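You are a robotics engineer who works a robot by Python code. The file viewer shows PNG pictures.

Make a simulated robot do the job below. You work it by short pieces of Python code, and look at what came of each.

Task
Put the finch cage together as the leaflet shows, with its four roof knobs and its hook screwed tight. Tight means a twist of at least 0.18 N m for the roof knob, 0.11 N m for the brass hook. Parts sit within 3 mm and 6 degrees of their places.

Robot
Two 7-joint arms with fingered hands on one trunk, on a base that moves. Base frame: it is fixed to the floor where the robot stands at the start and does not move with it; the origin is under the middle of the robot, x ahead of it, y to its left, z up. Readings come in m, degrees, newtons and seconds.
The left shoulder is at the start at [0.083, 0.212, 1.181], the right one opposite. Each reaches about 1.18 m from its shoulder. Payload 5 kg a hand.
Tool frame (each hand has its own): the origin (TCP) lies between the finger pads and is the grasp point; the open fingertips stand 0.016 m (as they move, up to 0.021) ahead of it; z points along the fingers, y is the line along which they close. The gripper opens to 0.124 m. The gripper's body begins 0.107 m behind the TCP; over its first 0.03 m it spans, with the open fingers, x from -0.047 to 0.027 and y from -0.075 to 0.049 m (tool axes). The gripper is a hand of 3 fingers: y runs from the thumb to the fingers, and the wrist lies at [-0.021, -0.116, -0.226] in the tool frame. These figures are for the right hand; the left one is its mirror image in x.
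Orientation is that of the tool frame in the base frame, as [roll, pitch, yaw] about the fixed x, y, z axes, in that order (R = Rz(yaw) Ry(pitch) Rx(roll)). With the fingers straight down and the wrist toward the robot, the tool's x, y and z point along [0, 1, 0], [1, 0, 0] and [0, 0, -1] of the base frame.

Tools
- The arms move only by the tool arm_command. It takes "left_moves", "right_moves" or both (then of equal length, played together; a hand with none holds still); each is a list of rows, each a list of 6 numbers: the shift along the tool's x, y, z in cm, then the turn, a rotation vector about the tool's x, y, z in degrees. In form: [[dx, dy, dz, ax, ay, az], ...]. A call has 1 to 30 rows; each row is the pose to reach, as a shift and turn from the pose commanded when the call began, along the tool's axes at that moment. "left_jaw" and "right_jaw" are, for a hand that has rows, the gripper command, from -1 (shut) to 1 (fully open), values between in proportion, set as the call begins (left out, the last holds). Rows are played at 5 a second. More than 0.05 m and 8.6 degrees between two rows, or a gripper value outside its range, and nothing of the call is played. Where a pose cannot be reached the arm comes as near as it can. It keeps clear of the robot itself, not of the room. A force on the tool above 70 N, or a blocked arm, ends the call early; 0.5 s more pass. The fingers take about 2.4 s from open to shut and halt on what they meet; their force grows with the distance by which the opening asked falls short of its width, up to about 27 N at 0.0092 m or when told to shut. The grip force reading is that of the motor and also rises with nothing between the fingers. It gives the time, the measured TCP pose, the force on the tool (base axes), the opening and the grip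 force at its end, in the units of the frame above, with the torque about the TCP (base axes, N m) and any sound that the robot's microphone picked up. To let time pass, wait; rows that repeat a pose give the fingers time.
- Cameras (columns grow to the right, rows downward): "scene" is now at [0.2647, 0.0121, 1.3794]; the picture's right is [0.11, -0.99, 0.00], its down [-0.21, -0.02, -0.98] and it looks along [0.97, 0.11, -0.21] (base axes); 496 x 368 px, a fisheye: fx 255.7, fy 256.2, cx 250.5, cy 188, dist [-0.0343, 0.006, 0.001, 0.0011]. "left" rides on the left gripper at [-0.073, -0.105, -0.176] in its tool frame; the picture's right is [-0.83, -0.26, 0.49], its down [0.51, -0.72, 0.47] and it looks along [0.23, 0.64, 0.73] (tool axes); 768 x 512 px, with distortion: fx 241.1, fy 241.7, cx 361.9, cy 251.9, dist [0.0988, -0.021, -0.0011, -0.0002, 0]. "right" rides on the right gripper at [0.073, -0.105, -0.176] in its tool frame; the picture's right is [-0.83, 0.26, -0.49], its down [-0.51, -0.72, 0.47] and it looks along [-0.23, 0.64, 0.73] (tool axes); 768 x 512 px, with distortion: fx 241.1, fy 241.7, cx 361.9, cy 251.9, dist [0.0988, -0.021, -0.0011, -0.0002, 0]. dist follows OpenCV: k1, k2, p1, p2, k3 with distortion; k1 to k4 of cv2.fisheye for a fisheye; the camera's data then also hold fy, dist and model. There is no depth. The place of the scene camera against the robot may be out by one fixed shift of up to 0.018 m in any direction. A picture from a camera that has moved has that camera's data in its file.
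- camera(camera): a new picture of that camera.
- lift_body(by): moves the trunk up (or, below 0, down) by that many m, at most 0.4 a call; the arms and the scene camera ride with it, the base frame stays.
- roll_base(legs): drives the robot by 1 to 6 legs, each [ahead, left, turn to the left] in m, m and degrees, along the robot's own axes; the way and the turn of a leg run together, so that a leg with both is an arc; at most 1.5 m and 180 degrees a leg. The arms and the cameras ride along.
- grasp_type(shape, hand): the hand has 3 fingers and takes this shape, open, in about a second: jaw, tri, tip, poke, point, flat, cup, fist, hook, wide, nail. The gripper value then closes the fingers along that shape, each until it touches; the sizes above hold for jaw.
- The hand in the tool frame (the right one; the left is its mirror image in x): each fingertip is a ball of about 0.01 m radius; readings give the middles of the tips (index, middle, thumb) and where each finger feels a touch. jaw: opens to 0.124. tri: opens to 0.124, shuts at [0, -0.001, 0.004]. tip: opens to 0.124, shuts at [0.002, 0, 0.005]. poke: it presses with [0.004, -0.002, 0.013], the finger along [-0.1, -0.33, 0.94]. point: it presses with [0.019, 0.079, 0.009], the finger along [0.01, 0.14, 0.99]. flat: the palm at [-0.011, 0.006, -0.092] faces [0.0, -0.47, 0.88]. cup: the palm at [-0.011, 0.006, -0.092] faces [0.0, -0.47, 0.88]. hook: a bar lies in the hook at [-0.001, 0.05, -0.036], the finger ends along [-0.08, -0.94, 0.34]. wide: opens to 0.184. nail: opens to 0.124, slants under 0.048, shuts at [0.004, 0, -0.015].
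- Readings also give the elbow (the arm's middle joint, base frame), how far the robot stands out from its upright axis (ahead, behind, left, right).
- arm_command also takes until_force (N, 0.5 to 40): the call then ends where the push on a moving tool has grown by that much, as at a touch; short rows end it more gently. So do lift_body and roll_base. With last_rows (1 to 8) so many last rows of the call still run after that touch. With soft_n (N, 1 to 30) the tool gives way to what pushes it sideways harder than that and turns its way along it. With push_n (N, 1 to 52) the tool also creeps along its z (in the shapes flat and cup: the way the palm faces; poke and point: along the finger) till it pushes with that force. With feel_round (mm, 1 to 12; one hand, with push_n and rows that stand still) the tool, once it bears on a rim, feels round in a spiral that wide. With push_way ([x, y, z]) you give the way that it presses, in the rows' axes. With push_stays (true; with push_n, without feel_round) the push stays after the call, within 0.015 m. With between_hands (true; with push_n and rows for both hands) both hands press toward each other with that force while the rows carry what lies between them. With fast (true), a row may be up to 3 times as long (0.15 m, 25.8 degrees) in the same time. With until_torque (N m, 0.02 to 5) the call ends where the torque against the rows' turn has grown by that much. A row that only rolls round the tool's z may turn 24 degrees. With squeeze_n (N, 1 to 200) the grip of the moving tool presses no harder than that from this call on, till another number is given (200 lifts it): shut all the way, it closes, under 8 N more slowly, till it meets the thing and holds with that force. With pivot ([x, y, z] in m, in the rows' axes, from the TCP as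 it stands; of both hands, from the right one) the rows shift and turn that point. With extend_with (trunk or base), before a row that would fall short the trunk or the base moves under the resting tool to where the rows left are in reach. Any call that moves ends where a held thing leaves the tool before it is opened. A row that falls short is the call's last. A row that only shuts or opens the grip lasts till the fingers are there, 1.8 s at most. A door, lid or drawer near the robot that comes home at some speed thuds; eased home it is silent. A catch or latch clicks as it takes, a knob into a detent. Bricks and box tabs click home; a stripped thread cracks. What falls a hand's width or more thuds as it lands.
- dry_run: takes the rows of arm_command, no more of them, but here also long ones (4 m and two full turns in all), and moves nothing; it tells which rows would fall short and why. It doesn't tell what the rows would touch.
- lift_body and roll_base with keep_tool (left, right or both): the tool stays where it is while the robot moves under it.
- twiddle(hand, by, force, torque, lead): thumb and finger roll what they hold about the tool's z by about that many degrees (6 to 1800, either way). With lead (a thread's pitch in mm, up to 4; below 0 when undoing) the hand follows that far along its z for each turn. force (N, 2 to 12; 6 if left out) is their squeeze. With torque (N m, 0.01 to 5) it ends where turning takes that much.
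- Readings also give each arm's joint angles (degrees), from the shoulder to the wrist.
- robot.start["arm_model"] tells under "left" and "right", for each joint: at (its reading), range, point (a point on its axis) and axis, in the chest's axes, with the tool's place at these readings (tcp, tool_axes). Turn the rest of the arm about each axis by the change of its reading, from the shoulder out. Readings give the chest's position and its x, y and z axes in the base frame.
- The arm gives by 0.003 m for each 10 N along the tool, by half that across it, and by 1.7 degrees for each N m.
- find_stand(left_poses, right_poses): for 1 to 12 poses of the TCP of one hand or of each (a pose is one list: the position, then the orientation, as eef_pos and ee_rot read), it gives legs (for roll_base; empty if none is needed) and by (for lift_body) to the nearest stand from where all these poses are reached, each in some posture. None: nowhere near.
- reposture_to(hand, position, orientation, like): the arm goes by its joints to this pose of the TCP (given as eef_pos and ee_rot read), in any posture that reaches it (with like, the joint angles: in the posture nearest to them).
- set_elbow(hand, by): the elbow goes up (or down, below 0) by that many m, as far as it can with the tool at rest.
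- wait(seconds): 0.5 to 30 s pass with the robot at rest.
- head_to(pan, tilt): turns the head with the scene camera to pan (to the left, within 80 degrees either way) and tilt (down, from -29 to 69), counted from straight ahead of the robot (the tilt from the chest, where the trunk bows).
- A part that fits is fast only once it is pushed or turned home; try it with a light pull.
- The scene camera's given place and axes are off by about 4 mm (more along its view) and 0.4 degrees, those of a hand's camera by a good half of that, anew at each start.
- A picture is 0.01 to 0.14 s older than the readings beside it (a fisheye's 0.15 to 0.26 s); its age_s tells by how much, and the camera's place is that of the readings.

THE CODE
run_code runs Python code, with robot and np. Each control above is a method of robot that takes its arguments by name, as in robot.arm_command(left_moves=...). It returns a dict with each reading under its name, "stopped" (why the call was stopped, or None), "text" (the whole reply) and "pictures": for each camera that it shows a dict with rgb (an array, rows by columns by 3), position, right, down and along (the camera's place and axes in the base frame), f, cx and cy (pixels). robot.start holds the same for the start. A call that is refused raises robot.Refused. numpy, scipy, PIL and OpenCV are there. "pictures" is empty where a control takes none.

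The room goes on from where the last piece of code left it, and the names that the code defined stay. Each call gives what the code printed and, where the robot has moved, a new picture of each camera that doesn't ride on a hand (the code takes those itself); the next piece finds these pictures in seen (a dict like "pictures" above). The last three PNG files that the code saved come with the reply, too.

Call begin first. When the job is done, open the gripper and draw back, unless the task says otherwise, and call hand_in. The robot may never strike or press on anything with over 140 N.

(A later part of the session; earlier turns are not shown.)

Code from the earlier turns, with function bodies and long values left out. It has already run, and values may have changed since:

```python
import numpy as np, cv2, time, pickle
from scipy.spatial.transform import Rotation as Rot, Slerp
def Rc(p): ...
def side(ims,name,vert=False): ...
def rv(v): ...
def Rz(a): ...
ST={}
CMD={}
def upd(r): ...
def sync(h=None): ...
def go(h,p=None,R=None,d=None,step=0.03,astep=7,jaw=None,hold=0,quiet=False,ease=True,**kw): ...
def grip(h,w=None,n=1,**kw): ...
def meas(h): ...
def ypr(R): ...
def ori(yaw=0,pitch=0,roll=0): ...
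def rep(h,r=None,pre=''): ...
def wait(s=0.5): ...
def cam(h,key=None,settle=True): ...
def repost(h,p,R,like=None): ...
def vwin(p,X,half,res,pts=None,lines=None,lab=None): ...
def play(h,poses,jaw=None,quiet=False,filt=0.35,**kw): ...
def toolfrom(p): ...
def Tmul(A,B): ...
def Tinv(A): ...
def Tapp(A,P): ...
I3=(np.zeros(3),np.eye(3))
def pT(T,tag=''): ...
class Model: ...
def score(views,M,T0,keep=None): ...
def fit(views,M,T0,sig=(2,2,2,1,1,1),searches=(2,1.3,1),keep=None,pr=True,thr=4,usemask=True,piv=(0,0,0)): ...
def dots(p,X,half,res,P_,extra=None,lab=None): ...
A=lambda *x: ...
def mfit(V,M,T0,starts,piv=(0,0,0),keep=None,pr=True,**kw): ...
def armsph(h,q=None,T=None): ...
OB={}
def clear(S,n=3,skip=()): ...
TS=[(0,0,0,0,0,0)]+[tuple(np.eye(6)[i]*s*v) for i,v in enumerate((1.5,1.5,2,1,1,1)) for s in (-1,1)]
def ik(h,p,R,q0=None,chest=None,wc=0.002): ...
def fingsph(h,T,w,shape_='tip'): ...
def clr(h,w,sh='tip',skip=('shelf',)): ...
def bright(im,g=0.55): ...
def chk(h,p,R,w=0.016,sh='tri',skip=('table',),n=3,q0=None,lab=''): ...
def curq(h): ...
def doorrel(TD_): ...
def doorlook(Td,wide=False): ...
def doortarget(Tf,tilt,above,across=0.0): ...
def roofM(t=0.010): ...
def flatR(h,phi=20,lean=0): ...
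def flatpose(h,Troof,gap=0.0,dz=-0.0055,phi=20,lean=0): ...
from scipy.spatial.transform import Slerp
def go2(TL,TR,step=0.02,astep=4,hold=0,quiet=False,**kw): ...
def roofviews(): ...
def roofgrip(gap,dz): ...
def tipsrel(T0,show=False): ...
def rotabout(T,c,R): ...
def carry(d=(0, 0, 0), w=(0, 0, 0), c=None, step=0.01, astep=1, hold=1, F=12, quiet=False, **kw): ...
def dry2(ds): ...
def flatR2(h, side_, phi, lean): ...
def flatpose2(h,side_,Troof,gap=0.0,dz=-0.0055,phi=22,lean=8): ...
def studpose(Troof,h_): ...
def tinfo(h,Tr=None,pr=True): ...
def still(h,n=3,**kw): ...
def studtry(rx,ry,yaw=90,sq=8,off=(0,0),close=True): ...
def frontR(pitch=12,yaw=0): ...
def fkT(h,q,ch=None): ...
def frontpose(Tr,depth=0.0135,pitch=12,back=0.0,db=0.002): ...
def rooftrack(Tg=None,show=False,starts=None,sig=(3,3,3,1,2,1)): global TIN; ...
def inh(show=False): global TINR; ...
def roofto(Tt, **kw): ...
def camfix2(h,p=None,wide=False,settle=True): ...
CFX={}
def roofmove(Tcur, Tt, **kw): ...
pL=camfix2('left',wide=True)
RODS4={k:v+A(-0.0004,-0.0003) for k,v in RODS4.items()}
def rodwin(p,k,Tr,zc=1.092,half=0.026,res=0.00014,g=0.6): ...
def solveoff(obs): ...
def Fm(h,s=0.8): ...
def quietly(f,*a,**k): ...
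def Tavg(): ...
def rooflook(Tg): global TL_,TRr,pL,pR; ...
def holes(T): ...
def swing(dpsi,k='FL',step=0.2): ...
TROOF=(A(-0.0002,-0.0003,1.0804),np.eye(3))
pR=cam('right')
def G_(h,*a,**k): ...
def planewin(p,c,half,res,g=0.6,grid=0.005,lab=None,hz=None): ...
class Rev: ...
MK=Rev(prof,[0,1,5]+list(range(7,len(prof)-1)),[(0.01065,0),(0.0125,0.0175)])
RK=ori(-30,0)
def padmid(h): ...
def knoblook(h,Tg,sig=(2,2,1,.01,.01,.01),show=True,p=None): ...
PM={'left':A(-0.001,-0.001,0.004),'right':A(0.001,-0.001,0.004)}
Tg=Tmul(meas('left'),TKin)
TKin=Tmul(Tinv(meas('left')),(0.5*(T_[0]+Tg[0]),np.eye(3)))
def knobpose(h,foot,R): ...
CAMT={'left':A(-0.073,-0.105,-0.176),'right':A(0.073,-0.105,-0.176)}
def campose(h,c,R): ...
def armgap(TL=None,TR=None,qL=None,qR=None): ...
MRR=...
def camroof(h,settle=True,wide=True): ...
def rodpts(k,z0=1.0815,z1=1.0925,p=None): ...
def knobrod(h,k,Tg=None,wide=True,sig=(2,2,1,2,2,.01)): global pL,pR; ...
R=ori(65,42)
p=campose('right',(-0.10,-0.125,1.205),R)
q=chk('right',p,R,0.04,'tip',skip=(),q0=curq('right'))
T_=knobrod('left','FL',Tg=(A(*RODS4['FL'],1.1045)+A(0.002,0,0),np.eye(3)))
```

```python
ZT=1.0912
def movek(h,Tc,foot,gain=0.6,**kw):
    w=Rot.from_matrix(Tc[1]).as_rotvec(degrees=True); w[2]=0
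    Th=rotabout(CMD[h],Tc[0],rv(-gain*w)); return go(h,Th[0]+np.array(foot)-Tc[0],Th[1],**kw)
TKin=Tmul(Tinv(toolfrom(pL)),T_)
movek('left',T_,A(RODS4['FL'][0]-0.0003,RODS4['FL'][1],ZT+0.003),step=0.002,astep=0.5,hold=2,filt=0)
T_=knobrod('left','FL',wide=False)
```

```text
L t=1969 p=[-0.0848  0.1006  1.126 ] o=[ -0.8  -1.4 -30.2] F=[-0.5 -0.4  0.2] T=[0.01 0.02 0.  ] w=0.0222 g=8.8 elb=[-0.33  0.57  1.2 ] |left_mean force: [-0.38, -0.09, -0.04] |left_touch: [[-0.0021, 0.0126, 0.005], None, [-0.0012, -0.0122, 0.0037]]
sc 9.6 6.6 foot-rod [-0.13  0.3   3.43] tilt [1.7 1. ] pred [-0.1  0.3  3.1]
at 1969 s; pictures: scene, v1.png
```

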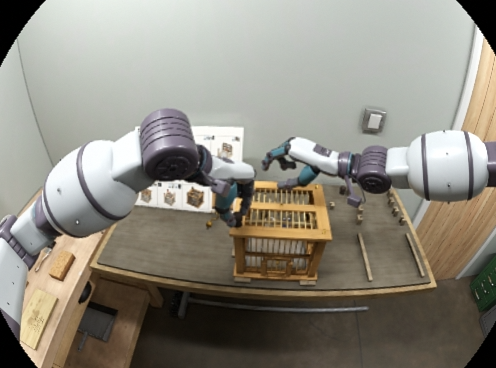

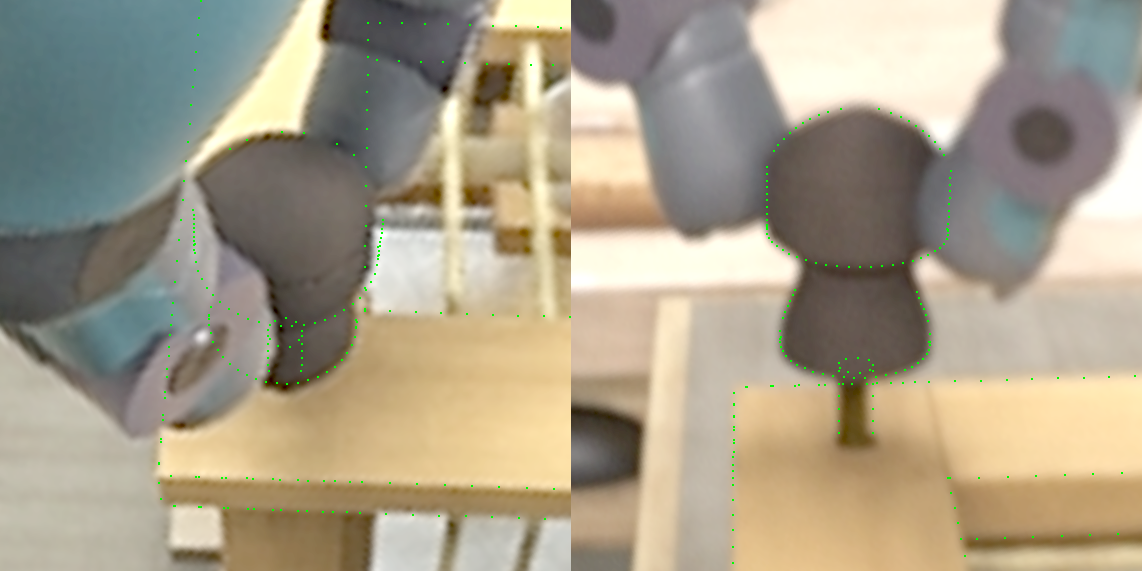

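```python
TKin=Tmul(Tinv(toolfrom(pL)),T_)
go('left',d=A(0,0,-0.014),step=0.0008,ease=False,filt=0,until_force=2.0)
sync('left'); tinfo('left')
T_=knobrod('left','FL',wide=False)
```

```text
L t=1973 p=[-0.0852  0.0995  1.1159] o=[ -0.8  -1.5 -30.1] F=[ 0.  -0.4  0.1] T=[-0.01  0.   -0.03] w=0.0222 g=9.3 elb=[-0.33  0.57  1.19] STOP:stopped in row 14 (left hand): the force on the tool changed by as much as was asked; the commanded pose now lies on the row's line, as far along as the tool got |left_touch: [[-0.0014, 0.013, 0.0051], None, [-0.0007, -0.0124, 0.0033]] |stopped in row 14 (left hand): the force on the tool changed by as much as was asked; the commanded pose now lies on the row's line, as far along as the tool got
   idx c [ -67.7   87.7 1112. ] touch-c [-7.3  4.2 -0.8] |8.5|
   thb c [-103.8  110.1 1111.8] touch-c [ 7.9 -5.7 -0.1] |9.7|
   F [-0.25, -1.33, -0.17] w 0.0222 gf 8.7 t 1973.2
sc 9.6 6.3 foot-rod [-0.25  2.54 -8.23] tilt [ 4.5 -0.9] pred [-0.5  0.8 -7.4]
at 1974 s; pictures: scene, v1.png
```

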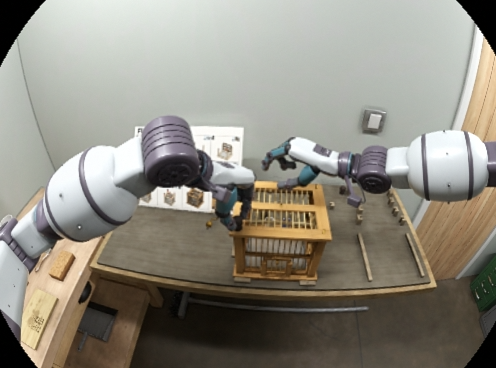

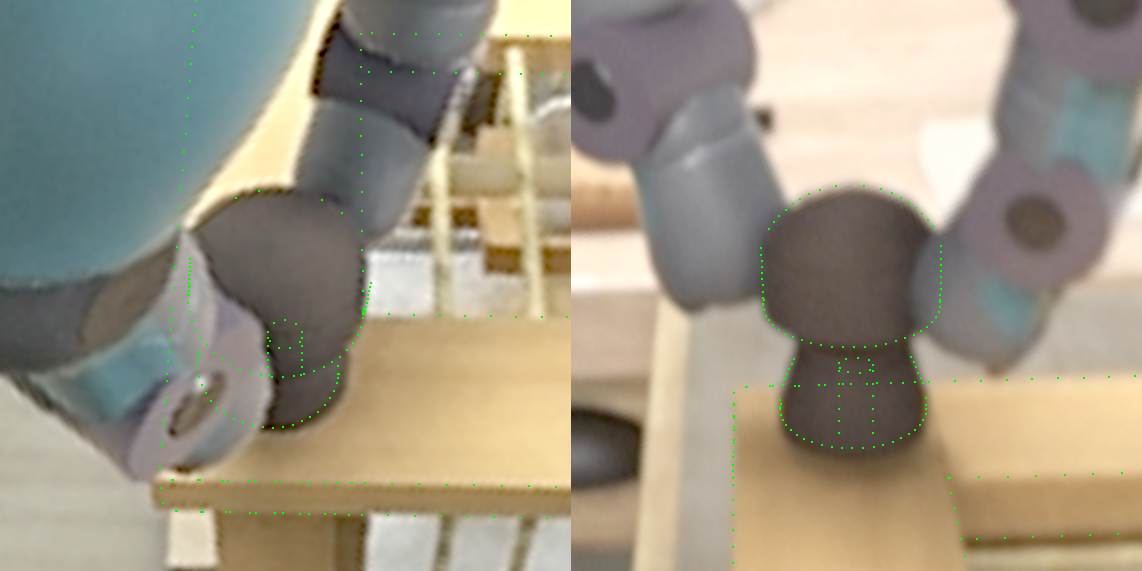

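```python
c=A(*RODS4['FL'],1.0843+0.0245)
G_('left',c-RK@PM['left']+A(0.0005,0,meas('left')[0][2]-(c-RK@PM['left'])[2]),RK,step=0.001,astep=0.5,hold=1,filt=0)
r=still('left',4,push_n=2); rep('left',r); print(r['text'].split('\n')[0][:300])
T_=knobrod('left','FL',wide=False,sig=(1,1,2,.5,.5,.01),Tg=(A(*RODS4['FL'],1.084),np.eye(3)))
```

```text
L t=1975 p=[-0.086   0.1001  1.1136] o=[  0.3  -0.3 -30. ] F=[-2.  -3.1 -1.4] T=[-0.02 -0.04  0.  ] w=0.0223 g=9.1 elb=[-0.33  0.57  1.19] |left_touch: [[-0.0026, 0.013, 0.0039], None, [-0.001, -0.013, 0.0029]]
L t=1976 p=[-0.086   0.1002  1.1131] o=[  0.2  -0.3 -30. ] F=[-0.4 -3.2  1.8] T=[-0.07 -0.05 -0.01] w=0.0227 g=8.9 elb=[-0.33  0.57  1.19] |left_mean force: [-1.35, -3.63, 1.72] |left_touch: [[-0.002, 0.0125, 0.0043], None, [-0.0008, -0.0127, 0.0034]]
time: 1976.4
sc 9.2 6.5 foot-rod [-0.36  1.67 -8.2 ] tilt [ 3.  -0.5] pred [ 0.   0.  -8.5]
at 1977 s; pictures: scene, v1.png
```

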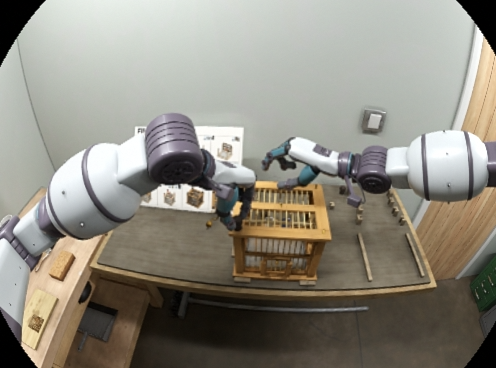

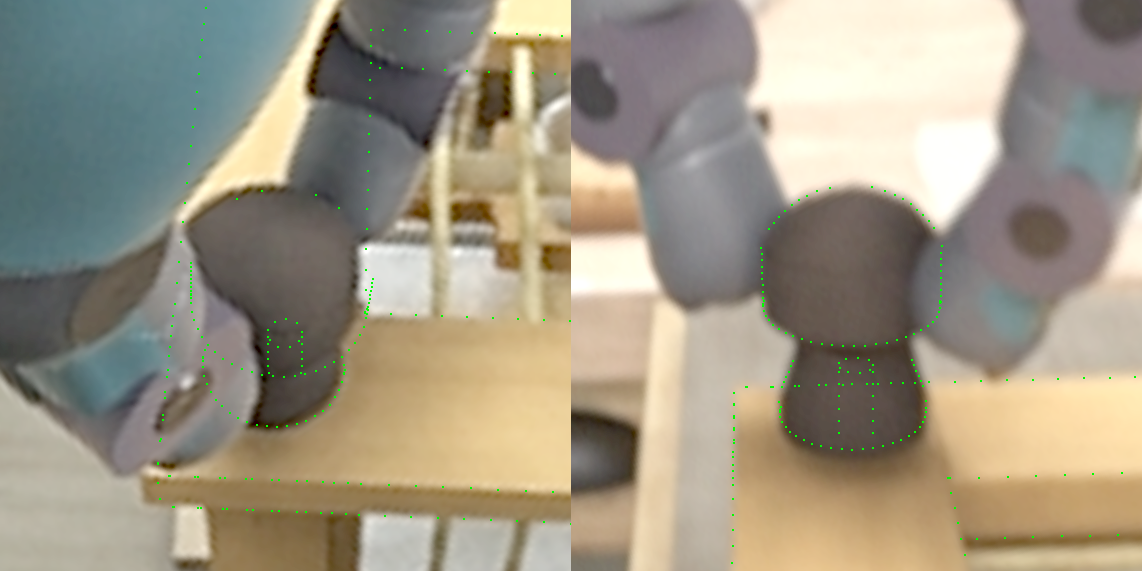

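```python
def centre(h,k=3.5,n=5,tol=0.8,fz=None):
    for i in range(n):
        F,Tq,r=Fm(h); 
        print('  F',np.round(F,2),'Tq',np.round(Tq,2),np.round(meas(h)[0]*1000,1))
        d=A(F[0],F[1],0 if fz is None else (F[2]-fz)*0.6)
        if np.linalg.norm(d)<tol: break
        go(h,d=np.clip(d/k,-1,1)/1000,step=0.001,filt=0,quiet=True,ease=False)
centre('left')
```

```text
F [-0.73 -3.25  1.81] Tq [-0.02 -0.06 -0.03] [ -86.   100.2 1113.2]
  F [-1.04 -1.42  1.93] Tq [ 0.02 -0.02 -0.01] [ -85.9   99.8 1113.1]
  F [0.15 0.03 3.1 ] Tq [ 0.01 -0.03 -0.03] [ -83.6  100.8 1114.8]
at 1980 s; pictures: scene
```

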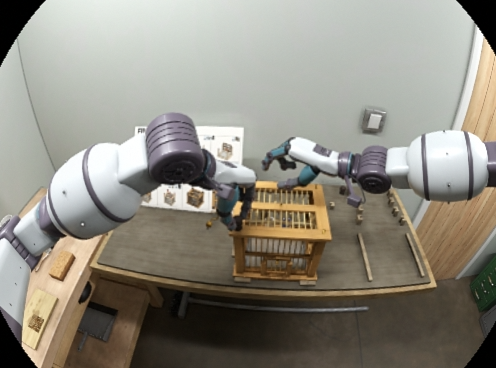

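```python
def twid(h,**kw):
    r=robot.twiddle(hand=h,**kw); upd(r); sync(h)
    lines=r['text'].split('\n')
    keys=('time','left_','right_','trunk','robot x','stands','chest','head')
    print('TW',r['stopped'],'|',' / '.join(l for l in lines if not l.startswith(keys)))
    rep(h,r); return r
def knobz(hv,k,z0,pr=True,save_=True):
    # height of the knob on rod k seen by the viewing hand hv
    p=camroof(hv,wide=False); best=None
    for dz in (-0.002,0,0.002):
        T_=fit([(p,I3)],MK,(A(*RODS4[k],z0+dz),np.eye(3)),sig=(.3,.3,3,.01,.01,.01),piv=(0,0,0.02),pr=False); s=score([(p,I3)],MK,T_)
        if best is None or s>best[0]: best=(s,T_)
    T_=best[1]
    if pr: print('knob foot over roof %.2f mm'%((T_[0][2]-TROOF[0][2])*1000),np.round((T_[0][:2]-RODS4[k])*1000,1),'sc %.1f'%best[0])
    if save_: side([bright(dots(p,A(*RODS4[k],1.1),0.035,0.00014,np.vstack([MK.pts(T_,p),MRR.pts(TROOF,p)])))],'v1.png')
    return T_[0][2]
z=knobz('right','FL',1.0843,save_=False)
r=twid('left',by=360,force=6,torque=0.08,lead=0.8)
z=knobz('right','FL',z-0.0008)
```

```text
knob foot over roof 4.54 mm [-0.6 -2. ] sc 6.2
TW None | fingers rolled: 359.0 / strokes: 11
L t=2003 p=[-0.0857  0.1006  1.1122] o=[  0.3   0.  -29.8] F=[-0.  -0.3 -0.5] T=[ 0.02 -0.   -0.01] w=0.0302 g=0.1 elb=[-0.33  0.56  1.19] |fingers rolled: 359.0 |strokes: 11
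knob foot over roof 2.98 mm [-0.5 -0.7] sc 7.2
at 2003 s; pictures: scene, v1.png
```

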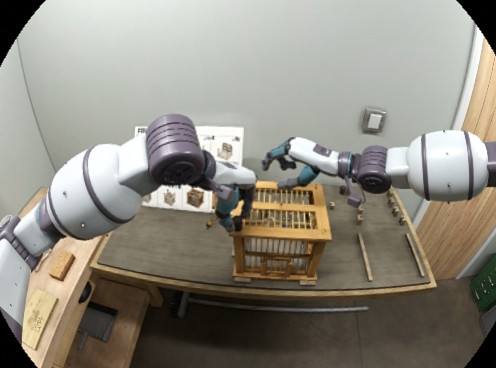

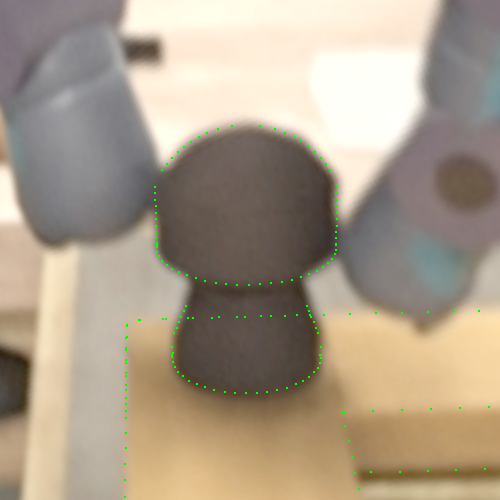

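```python
r=twid('left',by=900,force=6,torque=0.08,lead=0.9)
z=knobz('right','FL',z-0.002)
```

```text
TW None | fingers rolled: 897.0 / strokes: 25
L t=2055 p=[-0.0851  0.1002  1.111 ] o=[  0.3  -0.1 -29.8] F=[ 1.9 -0.1 -0.1] T=[ 0.03 -0.01  0.  ] w=0.0309 g=0.1 elb=[-0.33  0.57  1.19] |left_mean force: [-0.99, 0.43, 0.11] |fingers rolled: 897.0 |strokes: 25
knob foot over roof 1.61 mm [-0.3 -1.7] sc 7.9
at 2055 s; pictures: scene, v1.png
```

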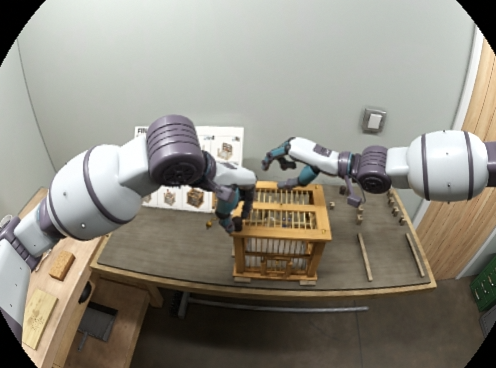

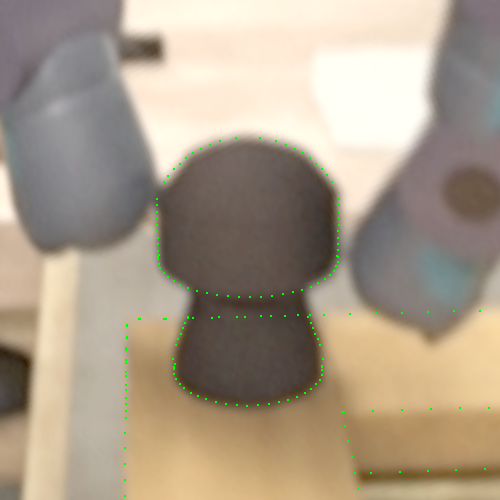

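```python
r=twid('left',by=900,force=6,torque=0.08,lead=0.75)
z=knobz('right','FL',1.0808)
```

```text
TW the twist at the wrist rose to the torque asked for | fingers rolled: 896.0 / strokes: 27 / stopped: the twist at the wrist rose to the torque asked for
L t=2120 p=[-0.0848  0.1004  1.1095] o=[  0.3   0.3 -29.7] F=[-0.4 -0.2 -0.3] T=[ 0.01 -0.01  0.02] w=0.0451 g=0.1 elb=[-0.33  0.56  1.19] STOP:the twist at the wrist rose to the torque asked for |fingers rolled: 896.0 |strokes: 27
knob foot over roof 1.57 mm [-0.2 -1.7] sc 8.7
at 2121 s; pictures: scene, v1.png
```

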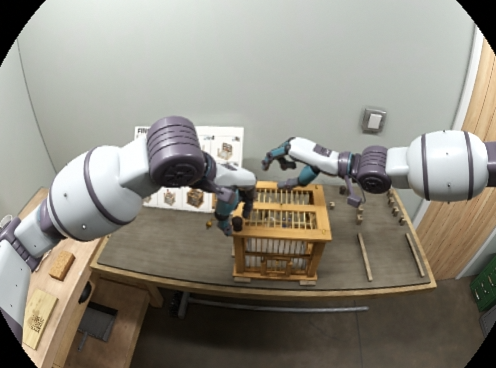

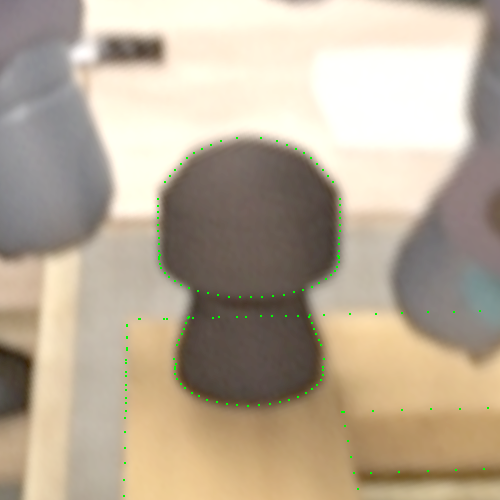

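```python
def Tz(h,n=5):
    Fs=[];Ts=[]
    for i in range(n):
        r=robot.wait(seconds=0.5); upd(r); Fs.append(r[h+'_mean force']); Ts.append(r[h+'_ft_torque'])
        snd=[l for l in r['text'].split('\n') if 'sound' in l or 'heard' in l]
        if snd: print(snd)
    return Rz(-7.6)@np.mean(Fs,0),Rz(-7.6)@np.mean(Ts,0)
def sounds(r):
    keys=('time','left_','right_','trunk','robot x','stands','chest','head')
    return [l for l in r['text'].split('\n') if not l.startswith(keys)]
def wristturn(h,deg,c,n=None,**kw):
    # clockwise seen from above, about the vertical through c
    n=n or max(1,int(np.ceil(abs(deg)/1.0)))
    ps=[rotabout(CMD[h],c,Rz(-deg*(i+1)/n)) for i in range(n)]
    r=play(h,ps,filt=0,quiet=True,**kw); s=sounds(r)
    if s: print(s)
    return r
G_('left',d=A(0,0,-0.003),step=0.001,filt=0,quiet=True)
F0,T0_=Tz('left',6); print('free',np.round(F0,2),np.round(T0_,3))
grip('left',None,n=3,squeeze_n=8,quiet=True); tinfo('left',(A(*RODS4['FL'],1.0804),np.eye(3)))
centre('left',fz=0)
grip('left',None,n=2,squeeze_n=22,quiet=True); tinfo('left',(A(*RODS4['FL'],1.0804),np.eye(3)))
F,Tq=Tz('left'); print('gripped',np.round(F,2),np.round(Tq,3))
```

```text
free [ 0.13 -0.02  0.09] [ 0.005 -0.012  0.017]
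   idx c [ 16.1 -10.6  23.2] touch-c [-5.6  4.8 -0.6] |7.4|
   thb c [-19.1  11.2  23.6] touch-c [ 7.8 -4.8  0.3] |9.1|
   F [0.29, 0.2, 2.67] w 0.0197 gf 7.6 t 2128.0
  F [ 0.94 -0.02  2.27] Tq [-0.01 -0.02  0.05] [ -85.7  100.7 1108.3]
  F [0.11 0.39 0.69] Tq [-0.03 -0.03  0.01] [ -85.6  100.6 1108.5]
   idx c [ 15.7 -11.1  22.9] touch-c [-5.6  4.1 -1.1] |7.0|
   thb c [-18.2  11.5  24.4] touch-c [ 7.2 -5.   0.5] |8.8|
   F [-0.15, 0.9, 0.01] w 0.0203 gf 21.9 t 2131.1
gripped [-0.11  1.14 -0.02] [-0.019 -0.052  0.024]
at 2134 s; pictures: scene
```

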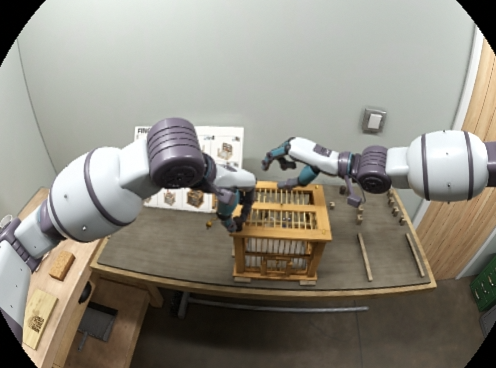

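```python
def tighten(h,c,target,dstep=4,maxdeg=60,zero=0.0,n=3):
    tot=0; log=[]
    while tot<maxdeg:
        r=wristturn(h,dstep,c); tot+=dstep
        if r['stopped']: print('stopped',r['stopped']); break
        F,Tq=Tz(h,n); tq=Tq[2]-zero
        if tq>target-0.04:
            F,T2=Tz(h,4); tq=(tq*n+4*(T2[2]-zero))/(n+4)
        log.append((tot,tq)); print('  %d deg: Tz %.3f'%(tot,tq),'F',np.round(F,1),'Txy',np.round(Tq[:2],2),'yaw %.1f'%ypr(meas(h)[1])[2],'gf',ST[h+'_grip_force'])
        if tq>=target: break
        if len(log)>1 and tq>target-0.05: dstep=max(2,dstep//2) if log[-1][1]-log[-2][1]>0.03 else dstep
    return log
cFL=A(*RODS4['FL'],1.104)
lg=tighten('left',cFL,0.245,dstep=4,maxdeg=32,zero=0.005)
```

```text
["left joints allow a turn about the tool's z of: [220.0, -120.0]"]
  4 deg: Tz 0.085 F [-0.5  3.1  0.1] Txy [-0.01 -0.03] yaw -33.7 gf 22.1
["left joints allow a turn about the tool's z of: [210.0, -120.0]"]
  8 deg: Tz 0.135 F [-0.2  3.3  0.2] Txy [ 0.03 -0.01] yaw -37.6 gf 22.4
["left joints allow a turn about the tool's z of: [210.0, -130.0]"]
  12 deg: Tz 0.135 F [-0.8  2.4  0.2] Txy [0.02 0.01] yaw -41.6 gf 22.6
["left joints allow a turn about the tool's z of: [200.0, -130.0]"]
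  16 deg: Tz 0.142 F [-1.2 -0.1 -0.2] Txy [ 0.   -0.02] yaw -45.5 gf 22.0
["left joints allow a turn about the tool's z of: [200.0, -130.0]"]
  20 deg: Tz 0.138 F [0.  1.9 0.5] Txy [-0.   -0.01] yaw -49.5 gf 22.3
["left joints allow a turn about the tool's z of: [200.0, -140.0]"]
  24 deg: Tz 0.148 F [ 0.6  0.3 -0.2] Txy [-0.01 -0.03] yaw -53.6 gf 21.8
["left joints allow a turn about the tool's z of: [190.0, -140.0]"]
  28 deg: Tz 0.162 F [0.5 2.1 0.2] Txy [ 0.02 -0.02] yaw -57.3 gf 22.1
["left joints allow a turn about the tool's z of: [190.0, -150.0]"]
  32 deg: Tz 0.162 F [-0.1  0.1 -0.1] Txy [ 0. -0.] yaw -61.5 gf 21.6
at 2154 s; pictures: scene
```

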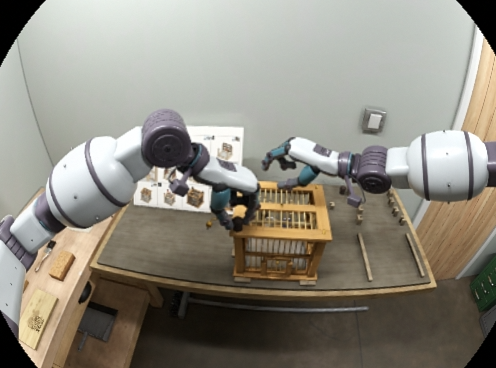

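```python
r=robot.wait(seconds=0.5); print(r['left_fingertips'],r['left_touch'])
tinfo('left',(A(*RODS4['FL'],1.0804),np.eye(3))); print(curq('left'), armgap())
z=knobz('right','FL',1.0812)
```

```text
[[-0.0022, 0.0205, 0.0056], [0.0128, -0.0024, -0.0706], [-0.0014, -0.0204, 0.0032]] [[-0.0029, 0.0131, 0.005], None, [-0.0009, -0.0124, 0.0044]]
   idx c [  8.5 -18.1  21. ] touch-c [-4.8  6.5  0.1] |8.1|
   thb c [-10.3  18.2  23.4] touch-c [ 4.4 -7.2 -1.4] |8.5|
   F [-0.13, 0.48, 0.11] w 0.0195 gf 21.6 t 2155.1
[ 70.   50.2 -53.7 123.2  75.6 -71.9   2.5] 0.0774970573355999
knob foot over roof 0.85 mm [-0.1 -0.1] sc 4.1
at 2156 s; pictures: scene, v1.png
```

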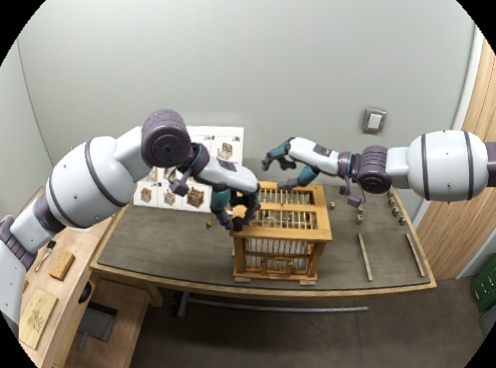

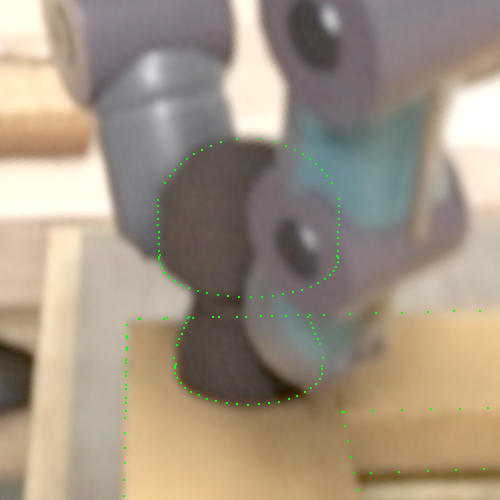

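```python
def regrip(h,c,back,sq=200,w=0.036):
    wristturn(h,-3,c)
    grip(h,w,n=2,quiet=True)
    n=int(np.ceil(abs(back)/7)); play(h,[rotabout(CMD[h],c,Rz(back*(i+1)/n)) for i in range(n)],quiet=True)
    wait(0.5)
    grip(h,None,n=3,squeeze_n=8,quiet=True); centre(h,fz=0,tol=1.2,n=4)
    grip(h,None,n=2,squeeze_n=sq,quiet=True); rep(h)
def sounds(r):
    keys=('time','left_','right_','trunk','robot x','stands','chest','head','left joints allow','right joints allow')
    return [l for l in r['text'].split('\n') if not l.startswith(keys)]
regrip('left',cFL,45)
lg=tighten('left',cFL,0.245,dstep=7,maxdeg=49,zero=0.005)
```

```text
F [1.02 0.38 0.03] Tq [-0.   -0.01  0.02] [ -85.2  101.  1107.3]
L t=2164 p=[-0.0855  0.1013  1.1071] o=[  0.4  -0.1 -13.6] F=[0.2 2.5 0.5] T=[-0.04 -0.05  0.11] w=0.0174 g=26.6 elb=[-0.32  0.54  1.18]
  7 deg: Tz 0.118 F [1.6 2.6 2.8] Txy [ 0.   -0.05] yaw -20.5 gf 26.5
  14 deg: Tz 0.195 F [1.7 6.  2.8] Txy [ 0.02 -0.03] yaw -27.4 gf 26.9
  21 deg: Tz 0.132 F [2.3 1.8 2.7] Txy [-0.   -0.02] yaw -34.8 gf 26.4
  28 deg: Tz 0.225 F [ 2.2 -0.2  2.7] Txy [-0.01 -0.03] yaw -41.3 gf 26.9
  31 deg: Tz 0.236 F [ 1.  -0.8  2.9] Txy [-0.04 -0.05] yaw -44.2 gf 26.6
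  34 deg: Tz 0.242 F [ 0.8 -2.2  2.6] Txy [-0.03 -0.02] yaw -47.2 gf 26.9
  37 deg: Tz 0.258 F [ 3.1 -0.9  1.2] Txy [-0.03 -0.  ] yaw -50.5 gf 27.2
at 2193 s; pictures: scene
```

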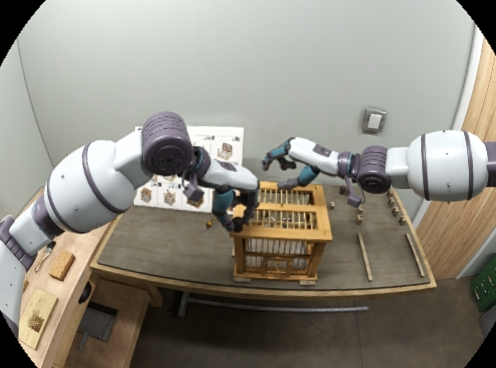

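```python
r=grip('left',0.04,n=2); 
G_('left',d=A(0,0,0.06),step=0.01,quiet=True)
z=knobz('right','FL',1.0812)
OB['kFL']=((-0.099,0.086,1.08),(-0.072,0.113,1.117))
print({k:v for k,v in OB.items() if k in ('k1','k2','blocks','block','leaf0','leaf1','switch','wall')})
```

```text
L t=2194 p=[-0.0851  0.1     1.1071] o=[  0.4  -0.1 -50.7] F=[0.8 0.4 0.2] T=[-0.01 -0.01 -0.03] w=0.0405 g=0.0 elb=[-0.34  0.58  1.19] |left_mean force: [0.97, -0.27, 0.66]
knob foot over roof 1.93 mm [ 0.  -2.4] sc 8.4
{'wall': ((0.378, -2, 0), (1, 2, 3)), 'switch': ((0.36, -0.4, 1.14), (0.38, -0.305, 1.24)), 'leaf0': ((0.152, 0.125, 0.89), (0.378, 0.56, 0.9267)), 'leaf1': ((0.1687, 0.125, 0.89), (0.378, 0.56, 0.9554)), 'k2': ((0.129, -0.171, 0.89), (0.156, -0.145, 0.925)), 'block': ((0.13, -0.31, 0.89), (0.157, -0.286, 0.908)), 'k1': ((0.129, 0.0285, 0.89), (0.155, 0.0545, 0.925)), 'blocks': ((0.13, -0.5, 0.89), (0.32, -0.28, 0.908))}
at 2197 s; pictures: scene, v1.png
```

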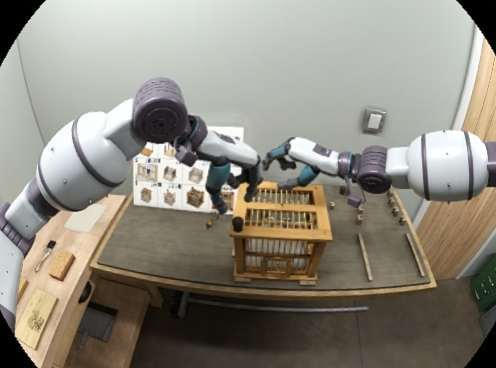

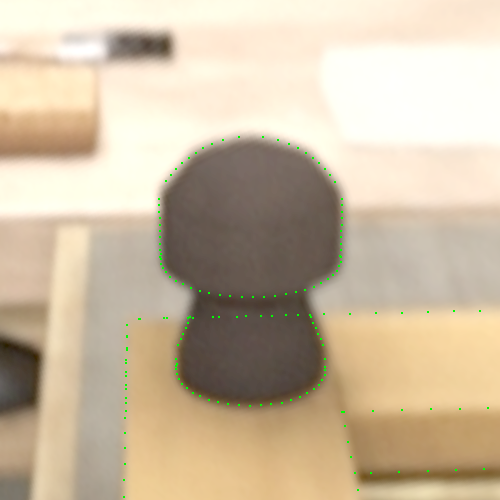

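```python
K2=A(0.1424,-0.158,0.894); K3=A(0.3105,-0.267,0.894); K1=A(0.142,0.0415,0.894)
for yaw in (30,45,60):
    chk('right',K2+A(0,0,0.027),ori(yaw,0),0.04,'tip',skip=('k2','table'),q0=A(60,56,-60,95,80,-60,-10),lab='k2 %d'%yaw)
for yaw,pit in ((30,0),(45,0),(60,0),(30,12),(45,12)):
    chk('right',K3+A(0,0,0.027),ori(yaw,pit),0.04,'tip',skip=('table','blocks'),q0=A(60,56,-60,70,80,-60,-10),lab='k3 %d %d'%(yaw,pit))
for yaw in (10,30,50):
    chk('right',A(0.085,-0.1,1.108),ori(yaw,0),0.04,'tip',skip=('rodBR','roof','postBR','back','sideR'),q0=A(70,50,-60,100,80,-60,-10),lab='BR %d'%yaw)
```

```text
k2 30 right [ 68.  42. -64.  89.  58. -54.  13.] err 0.0000 marg 55 arm [(0.021, 8, 'roof'), (0.034, 4, 'roof')] fing [(0.019, 16, 'door'), (0.021, 17, 'door')]
k2 45 right [ 68.  41. -62.  84.  71. -54. -11.] err 0.0000 marg 60 arm [(0.037, 4, 'roof'), (0.045, 4, 'postBR')] fing [(0.025, 16, 'door'), (0.027, 17, 'door')]
k2 60 right [ 69.  39. -60.  78.  83. -59. -33.] err 0.0000 marg 56 arm [(0.04, 4, 'roof'), (0.04, 6, 'postBR')] fing [(0.033, 16, 'door'), (0.034, 17, 'door')]
k3 30 0 right [ 76.  27. -53.  43.  72. -54. -26.] err 0.0000 marg 41 arm [(0.01, 7, 'wall'), (0.029, 6, 'wall')] fing [(0.008, 20, 'wall'), (0.01, 21, 'wall')]
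k3 45 0 right [ 79.  22. -48.  30.  79. -61. -52.] err 0.0001 marg 28 arm [(0.008, 7, 'wall'), (0.03, 5, 'wall')] fing [(0.009, 20, 'wall'), (0.011, 21, 'wall')]
k3 60 0 right [ 87.  15. -55.   9.  94. -66. -78.] err 0.0841 marg 7 arm [(0.01, 7, 'wall'), (0.021, 5, 'wall')] fing [(0.014, 20, 'wall'), (0.015, 21, 'wall')]
k3 30 12 right [ 69.  31. -46.  53.  73. -45. -28.] err 0.0000 marg 51 arm [(0.029, 7, 'wall'), (0.048, 6, 'wall')] fing [(0.019, 13, 'wall'), (0.019, 14, 'wall')]
k3 45 12 right [ 72.  25. -38.  39.  84. -56. -56.] err 0.0000 marg 37 arm [(0.024, 7, 'wall'), (0.048, 5, 'wall')] fing [(0.02, 23, 'wall'), (0.021, 22, 'wall')]
BR 10 right [ 95.  45. -83. 108.  55. -71.  56.] err 0.0000 marg 36 arm [(0.142, 11, 'stud'), (0.155, 11, 'rodFR')] fing [(0.096, 9, 'brR'), (0.098, 9, 'perchB')]
BR 30 right [ 90.  47. -75. 105.  65. -64.  29.] err 0.0000 marg 39 arm [(0.151, 11, 'stud'), (0.155, 6, 'stud')] fing [(0.098, 9, 'brR'), (0.1, 9, 'perchB')]
BR 50 right [ 87.  46. -71.  99.  80. -62.   1.] err 0.0000 marg 45 arm [(0.148, 6, 'stud'), (0.159, 11, 'stud')] fing [(0.101, 9, 'brR'), (0.103, 9, 'perchB')]
at 2197 s; pictures: none, as the robot has not moved
```

```python
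OB.pop('door',None)
G_('right',A(0.08,-0.06,1.17),ori(58,30),step=0.02,astep=5,quiet=True)
RK=ori(50,0)
G_('right',K2+A(0.005,-0.005,0.26),RK,step=0.02,astep=5,quiet=True); print(curq('right'))
G_('right',K2+A(0,0,0.075),RK,step=0.015,hold=1); print(clr('right',0.04,skip=('k2',)))
T_,p=knoblook('right',(K2,np.eye(3)),sig=(2,2,0.2,.01,.01,.01)); pT(T_)
```

```text
[ 137.7   32.7 -146.4   87.1  -27.7   28.5  140. ]
R t=2206 p=[ 0.1415 -0.1575  0.9686] o=[ 0.2 -0.2 50.3] F=[ 0.1 -0.9  0.5] T=[-0.01 -0.02 -0.01] w=0.0411 g=0.1 elb=[-0.22 -0.45  1.45]
[(0.033, 6, 'roof'), (0.034, 4, 'roof'), (0.044, 6, 'postBR')]
 [ 140.1 -159.1  894. ] [ 0.  0. -0.]
at 2207 s; pictures: scene, v1.png
```

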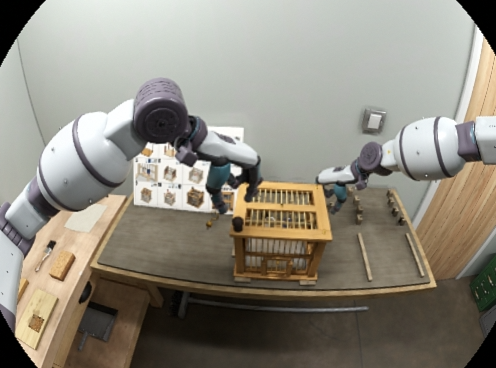

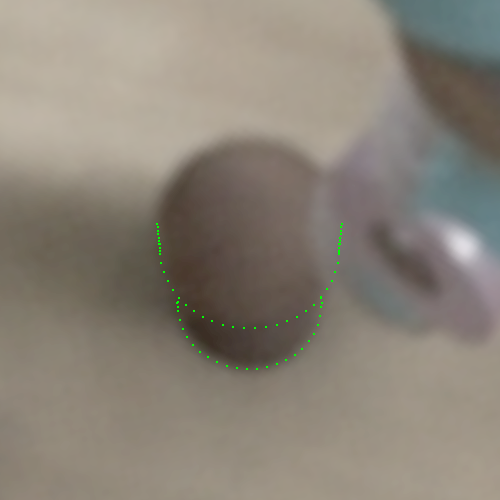

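```python
print(curq('right'))
r=upd(robot.set_elbow(hand='right',by=-0.17)); sync('right'); print(r['stopped'],curq('right')); rep('right'); print(clr('right',0.04,skip=('k2',)))
```

```text
[ 120.2   33.9 -141.4   84.7  -37.8   18.1  140.8]
None [ 91.6  45.6 -92.8  85.  -88.3  42.3 166.1]
R t=2209 p=[ 0.1413 -0.1574  0.9682] o=[ 0.1 -0.1 49.9] F=[-0.8  1.   0.6] T=[-0.02 -0.03 -0.02] w=0.0411 g=0.1 elb=[-0.27 -0.52  1.28]
[(0.033, 6, 'roof'), (0.034, 4, 'roof'), (0.044, 6, 'postBR')]
at 2210 s; pictures: scene
```

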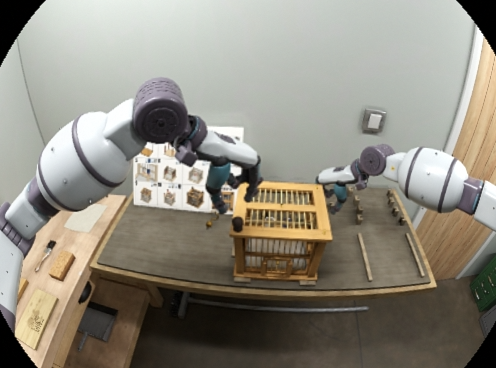

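```python
G_('right',K2+A(0.005,-0.01,0.27),RK,step=0.02,quiet=True); print(curq('right'))
Pf=A(0.02,-0.33,1.2); Rf=ori(55,25)
G_('right',Pf,Rf,step=0.02,astep=5,quiet=True); q0=curq('right'); print(q0)
q=ik('right',Pf,Rf,A(q0[0],q0[1],q0[2],q0[3],q0[4]+180,-q0[5],q0[6]-180)); print(q)
for t in np.linspace(0,1,7):
    qq=q0+(q[0]-q0)*t; T_=fkT('right',qq); print(np.round(T_[0],3), clear(armsph('right',qq,T_),1))
```

```text
[103.   47.1 -86.1  86.7 -82.8  57.6 168.1]
[ 87.6  77.9 -72.7 103.1 -51.7  43.1 132.3]
(array([ 55.749 ,  71.698 , -33.0965, 103.2997, 115.2625, -51.9569, -39.9925]), np.float64(0.00044071681220939285), np.float64(40.700330944924374))
[ 0.02 -0.33  1.2 ] [(0.296, 6, 'roof')]
[ 0.07  -0.3    1.293] [(0.311, 7, 'wall')]
[ 0.122 -0.332  1.351] [(0.288, 7, 'wall')]
[ 0.158 -0.385  1.341] [(0.262, 7, 'wall')]
[ 0.153 -0.409  1.279] [(0.25, 7, 'wall')]
[ 0.103 -0.383  1.217] [(0.262, 7, 'switch')]
[ 0.02 -0.33  1.2 ] [(0.296, 6, 'roof')]
at 2217 s; pictures: scene
```

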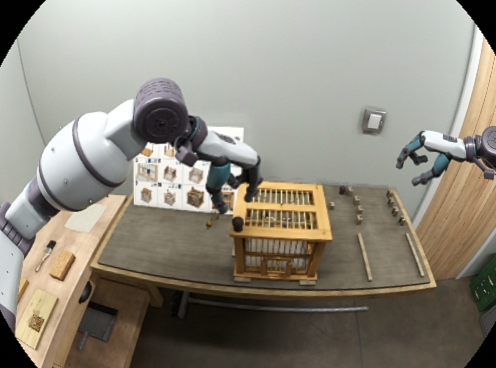

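```python
Rf=ori(38,25); G_('right',Pf,Rf,step=0.02,astep=5,quiet=True); q0=curq('right'); print(q0)
q=ik('right',Pf,Rf,A(q0[0],q0[1],q0[2],q0[3],q0[4]+180,-q0[5],q0[6]-180)); print(q)
print(max(np.linalg.norm(fkT('right',q0+(q[0]-q0)*t)[0]-Pf) for t in np.linspace(0,1,9)))
repost('right',Pf,Rf,like=[float(x) for x in q[0]]); print(curq('right'))
```

```text
[ 90.5  81.8 -76.8 112.7 -78.3  30.8 165.3]
(array([ 66.4287,  79.949 , -50.1081, 112.9171,  97.3776, -34.8869, -12.6238]), np.float64(3.310308846283644e-05), np.float64(31.08293725709403))
0.14542925768558276
R t=2225 p=[ 0.019  -0.3303  1.1988] o=[ -0.1 -24.9  38.1] F=[-0.1  0.1  0.3] T=[ 0.    0.   -0.02] w=0.0411 g=0.2 elb=[-0.52 -0.66  1.31]
[ 65.2  79.9 -48.1 113.3  96.9 -35.3 -12.3]
at 2226 s; pictures: scene
```

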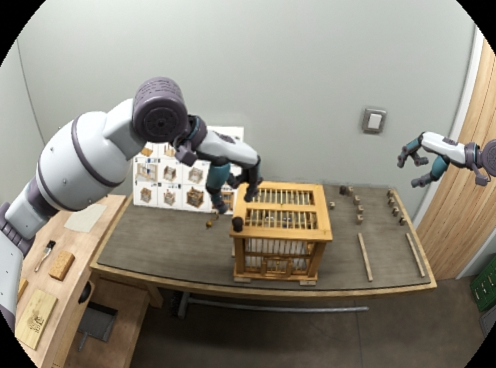

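```python
G_('right',A(0.12,-0.2,1.16),ori(45,5),step=0.025,astep=5,quiet=True); print(curq('right'))
G_('right',K2+A(0,0,0.2),RK,step=0.02,astep=5,quiet=True)
G_('right',K2+A(0,0,0.075),RK,step=0.015,hold=1); print(curq('right'),clr('right',0.04,skip=('k2',)))
K2[2]=0.8925
T_,p=knoblook('right',(K2,np.eye(3)),sig=(2,2,0.2,.01,.01,.01),show=False); pT(T_)
pg=T_[0]+A(0,0,0.0228)-RK@PM['right']
G_('right',pg+A(0,0,0.015),RK,step=0.008,quiet=True)
G_('right',pg,RK,step=0.004,hold=1,until_force=3)
T_,p=knoblook('right',T_,sig=(2,2,0.2,.01,.01,.01)); pT(T_)
tinfo('right',T_);
```

```text
[ 80.7  50.7 -55.7  95.2  82.  -65.5  -6.7]
R t=2233 p=[ 0.1433 -0.156   0.9692] o=[-0.2 -0.1 49.8] F=[ 0.4  0.3 -0.1] T=[-0.02 -0.01 -0.01] w=0.0411 g=0.0 elb=[-0.29 -0.5   1.18]
[ 72.4  42.4 -62.3  85.1  76.9 -57.6 -15.7] [(0.033, 4, 'roof'), (0.034, 6, 'roof'), (0.045, 6, 'postBR')]
 [ 141.2 -158.6  892.5] [0. 0. 0.]
R t=2237 p=[ 0.1434 -0.1595  0.9202] o=[-0.2 -0.1 49.8] F=[-0.1  0.  -0.2] T=[0.   0.03 0.  ] w=0.0411 g=0.1 elb=[-0.29 -0.49  1.16]
 [ 141.2 -159.6  892.5] [0. 0. 0.]
   idx c [21.3 24.2 22.4]
   thb c [-17.4 -23.8  24.2]
   F [0.05, 0.11, 0.07] w 0.0411 gf 0.1 t 2238.1
at 2238 s; pictures: scene, v1.png
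```

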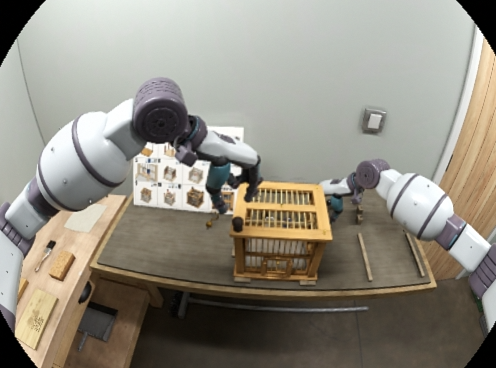

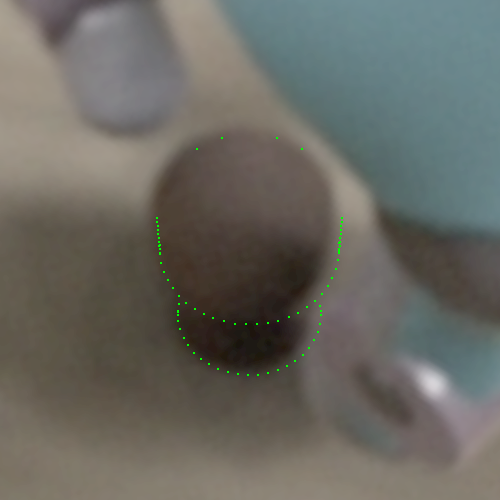

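```python
def pinchknob(h,Tk,lift=0.05):
    global TKin
    grip(h,None,n=3,squeeze_n=4,quiet=True)
    grip(h,None,n=2,squeeze_n=9,quiet=True); o,r=tinfo(h,Tk)
    assert o[0][1] is not None and o[2][1] is not None and 0.018<r[h+'_gripper_width']<0.026
    ce=0.5*(o[0][1]+o[2][1]); Tk2=(Tk[0]+A(ce[0],ce[1],0),np.eye(3))
    TKin=Tmul(Tinv(meas(h)),Tk2); print('in hand',np.round(TKin[0]*1000,1))
    G_(h,d=A(0,0,0.012),step=0.002,ease=False,quiet=True); F,Tq,r=Fm(h); print(np.round(F,2)); assert np.linalg.norm(F)<2
    G_(h,d=A(0,0,lift-0.012),step=0.006,hold=1)
G_('right',d=A(-0.001,0.0008,-0.0005),step=0.001,filt=0,hold=1,quiet=True)
pinchknob('right',(A(0.142,-0.1585,0.8925),np.eye(3)))
G_('right',A(0.145,-0.162,1.15),RK,step=0.012,quiet=True)
p=cam('right'); im,_=vwin(p,K2,0.06,0.0003); bright(im).save('v2.png')
RK=ori(40,0)
G_('right',knobpose('right',A(*RODS4['BR'],1.104),RK),RK,step=0.01,astep=3,hold=1); print(curq('right'))
R=ori(-65,42); p=campose('left',(0.07,0.125,1.205),R); q=chk('left',p,R,0.04,'tip',skip=(),q0=curq('left')); print(p,armgap(TL=(p,R),qL=q))
R=ori(-30,42); p=campose('left',(-0.10,0.03,1.205),R); q=chk('left',p,R,0.04,'tip',skip=(),q0=curq('left')); print(p,armgap(TL=(p,R),qL=q))
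```

```text
idx c [11.3 17.9 21.8] touch-c [-4.3 -5.8  0.3] |7.2|
   thb c [-13.7 -15.2  22.1] touch-c [ 7.6  6.9 -0.1] |10.3|
   F [0.25, -0.09, -0.18] w 0.0213 gf 8.8 t 2242.0
in hand [ 0.5  0.7 26.7]
[-0.08  0.    0.11]
R t=2246 p=[ 0.1412 -0.1586  0.9694] o=[-0.2 -0.1 49.8] F=[-0.2  0.5 -0.8] T=[0.01 0.02 0.01] w=0.0213 g=8.9 elb=[-0.29 -0.5   1.18] |right_touch: [[0.0024, 0.0126, 0.0055], None, [-0.001, -0.0123, 0.004]]
R t=2254 p=[ 0.0843 -0.1009  1.1317] o=[ 0.2 -0.2 40.2] F=[-0.5  0.5 -0.1] T=[-0.03  0.    0.02] w=0.0214 g=9.3 elb=[-0.28 -0.51  1.24] |right_touch: [[0.0024, 0.0128, 0.0042], None, [-0.0002, -0.0122, 0.004]]
[ 81.8  44.5 -61.5 102.3  70.3 -69.5  12.7]
 left [ 66.  22. -38.  75.  98. -47. -49.] err 0.0000 marg 45 arm [(0.087, 3, 'leaf8'), (0.093, 5, 'leaf8')] fing [(0.094, 4, 'roof'), (0.094, 5, 'roof')]
[ 0.2189 -0.0216  1.1445] 0.08100108175519104
 left [ 59.  36. -52. 115.  14. -44.  44.] err 0.0000 marg 29 arm [(0.061, 0, 'kFL'), (0.069, 12, 'kFL')] fing [(0.031, 8, 'roof'), (0.031, 9, 'roof')]
[ 0.1061 -0.0047  1.1445] 0.020444212893306626
at 2255 s; pictures: scene, v2.png
```

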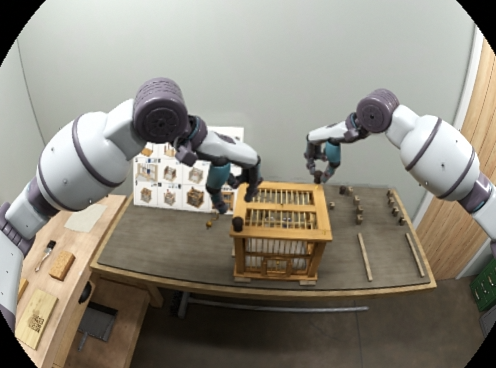

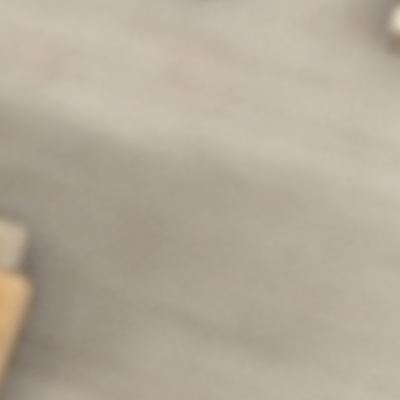

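```python
OB.pop('k2',None)
def pathgap(h,wps,n=6):
    # smallest gap to the other arm and to the room along waypoints
    q=curq(h); T0=CMD[h]; mg=1; mc=(1,)
    for T1 in wps:
        sl=Slerp([0,1],Rot.from_matrix([T0[1],T1[1]]))
        for t in np.linspace(0,1,n+1)[1:]:
            T_=(T0[0]+(T1[0]-T0[0])*t,sl(t).as_matrix()); s=ik(h,*T_,q); q=s[0]
            g=armgap(TL=T_,qL=q) if h=='left' else armgap(TR=T_,qR=q)
            c=clear(armsph(h,q,T_)+fingsph(h,T_,0.04,'tip'),1)[0]
            mg=min(mg,g); mc=min(mc,c)
        T0=T1
    print('gap',round(mg,3),'room',mc,'q',np.round(q)); return mg,mc[0]
R=ori(-65,42); Pv=campose('left',(0.07,0.125,1.205),R)
wps=[(A(0.05,0.12,1.19),ori(-55,20)),(A(0.19,0.06,1.18),ori(-65,38)),(Pv,R)]
g=pathgap('left',wps); assert min(g)>0.03
for T1 in wps: G_('left',*T1,step=0.02,astep=5,quiet=True)
wait(0.5); print(curq('left'))
CFX.pop('rleft',None); CFX.pop('rright',None)
T_=knobrod('right','BR')
```

```text
gap 0.081 room (0.039, 32, 'kFL') q [ 63.  18. -31.  75.  91. -52. -49.]
[ 67.2  23.4 -40.6  75.8  99.5 -45.  -49. ]
sc 10.3 7.8 foot-rod [ 1.49  1.39 11.73] tilt [ 0.7 -0.3] pred [ 1.4  1.6 11.6]
at 2264 s; pictures: scene, v1.png
```

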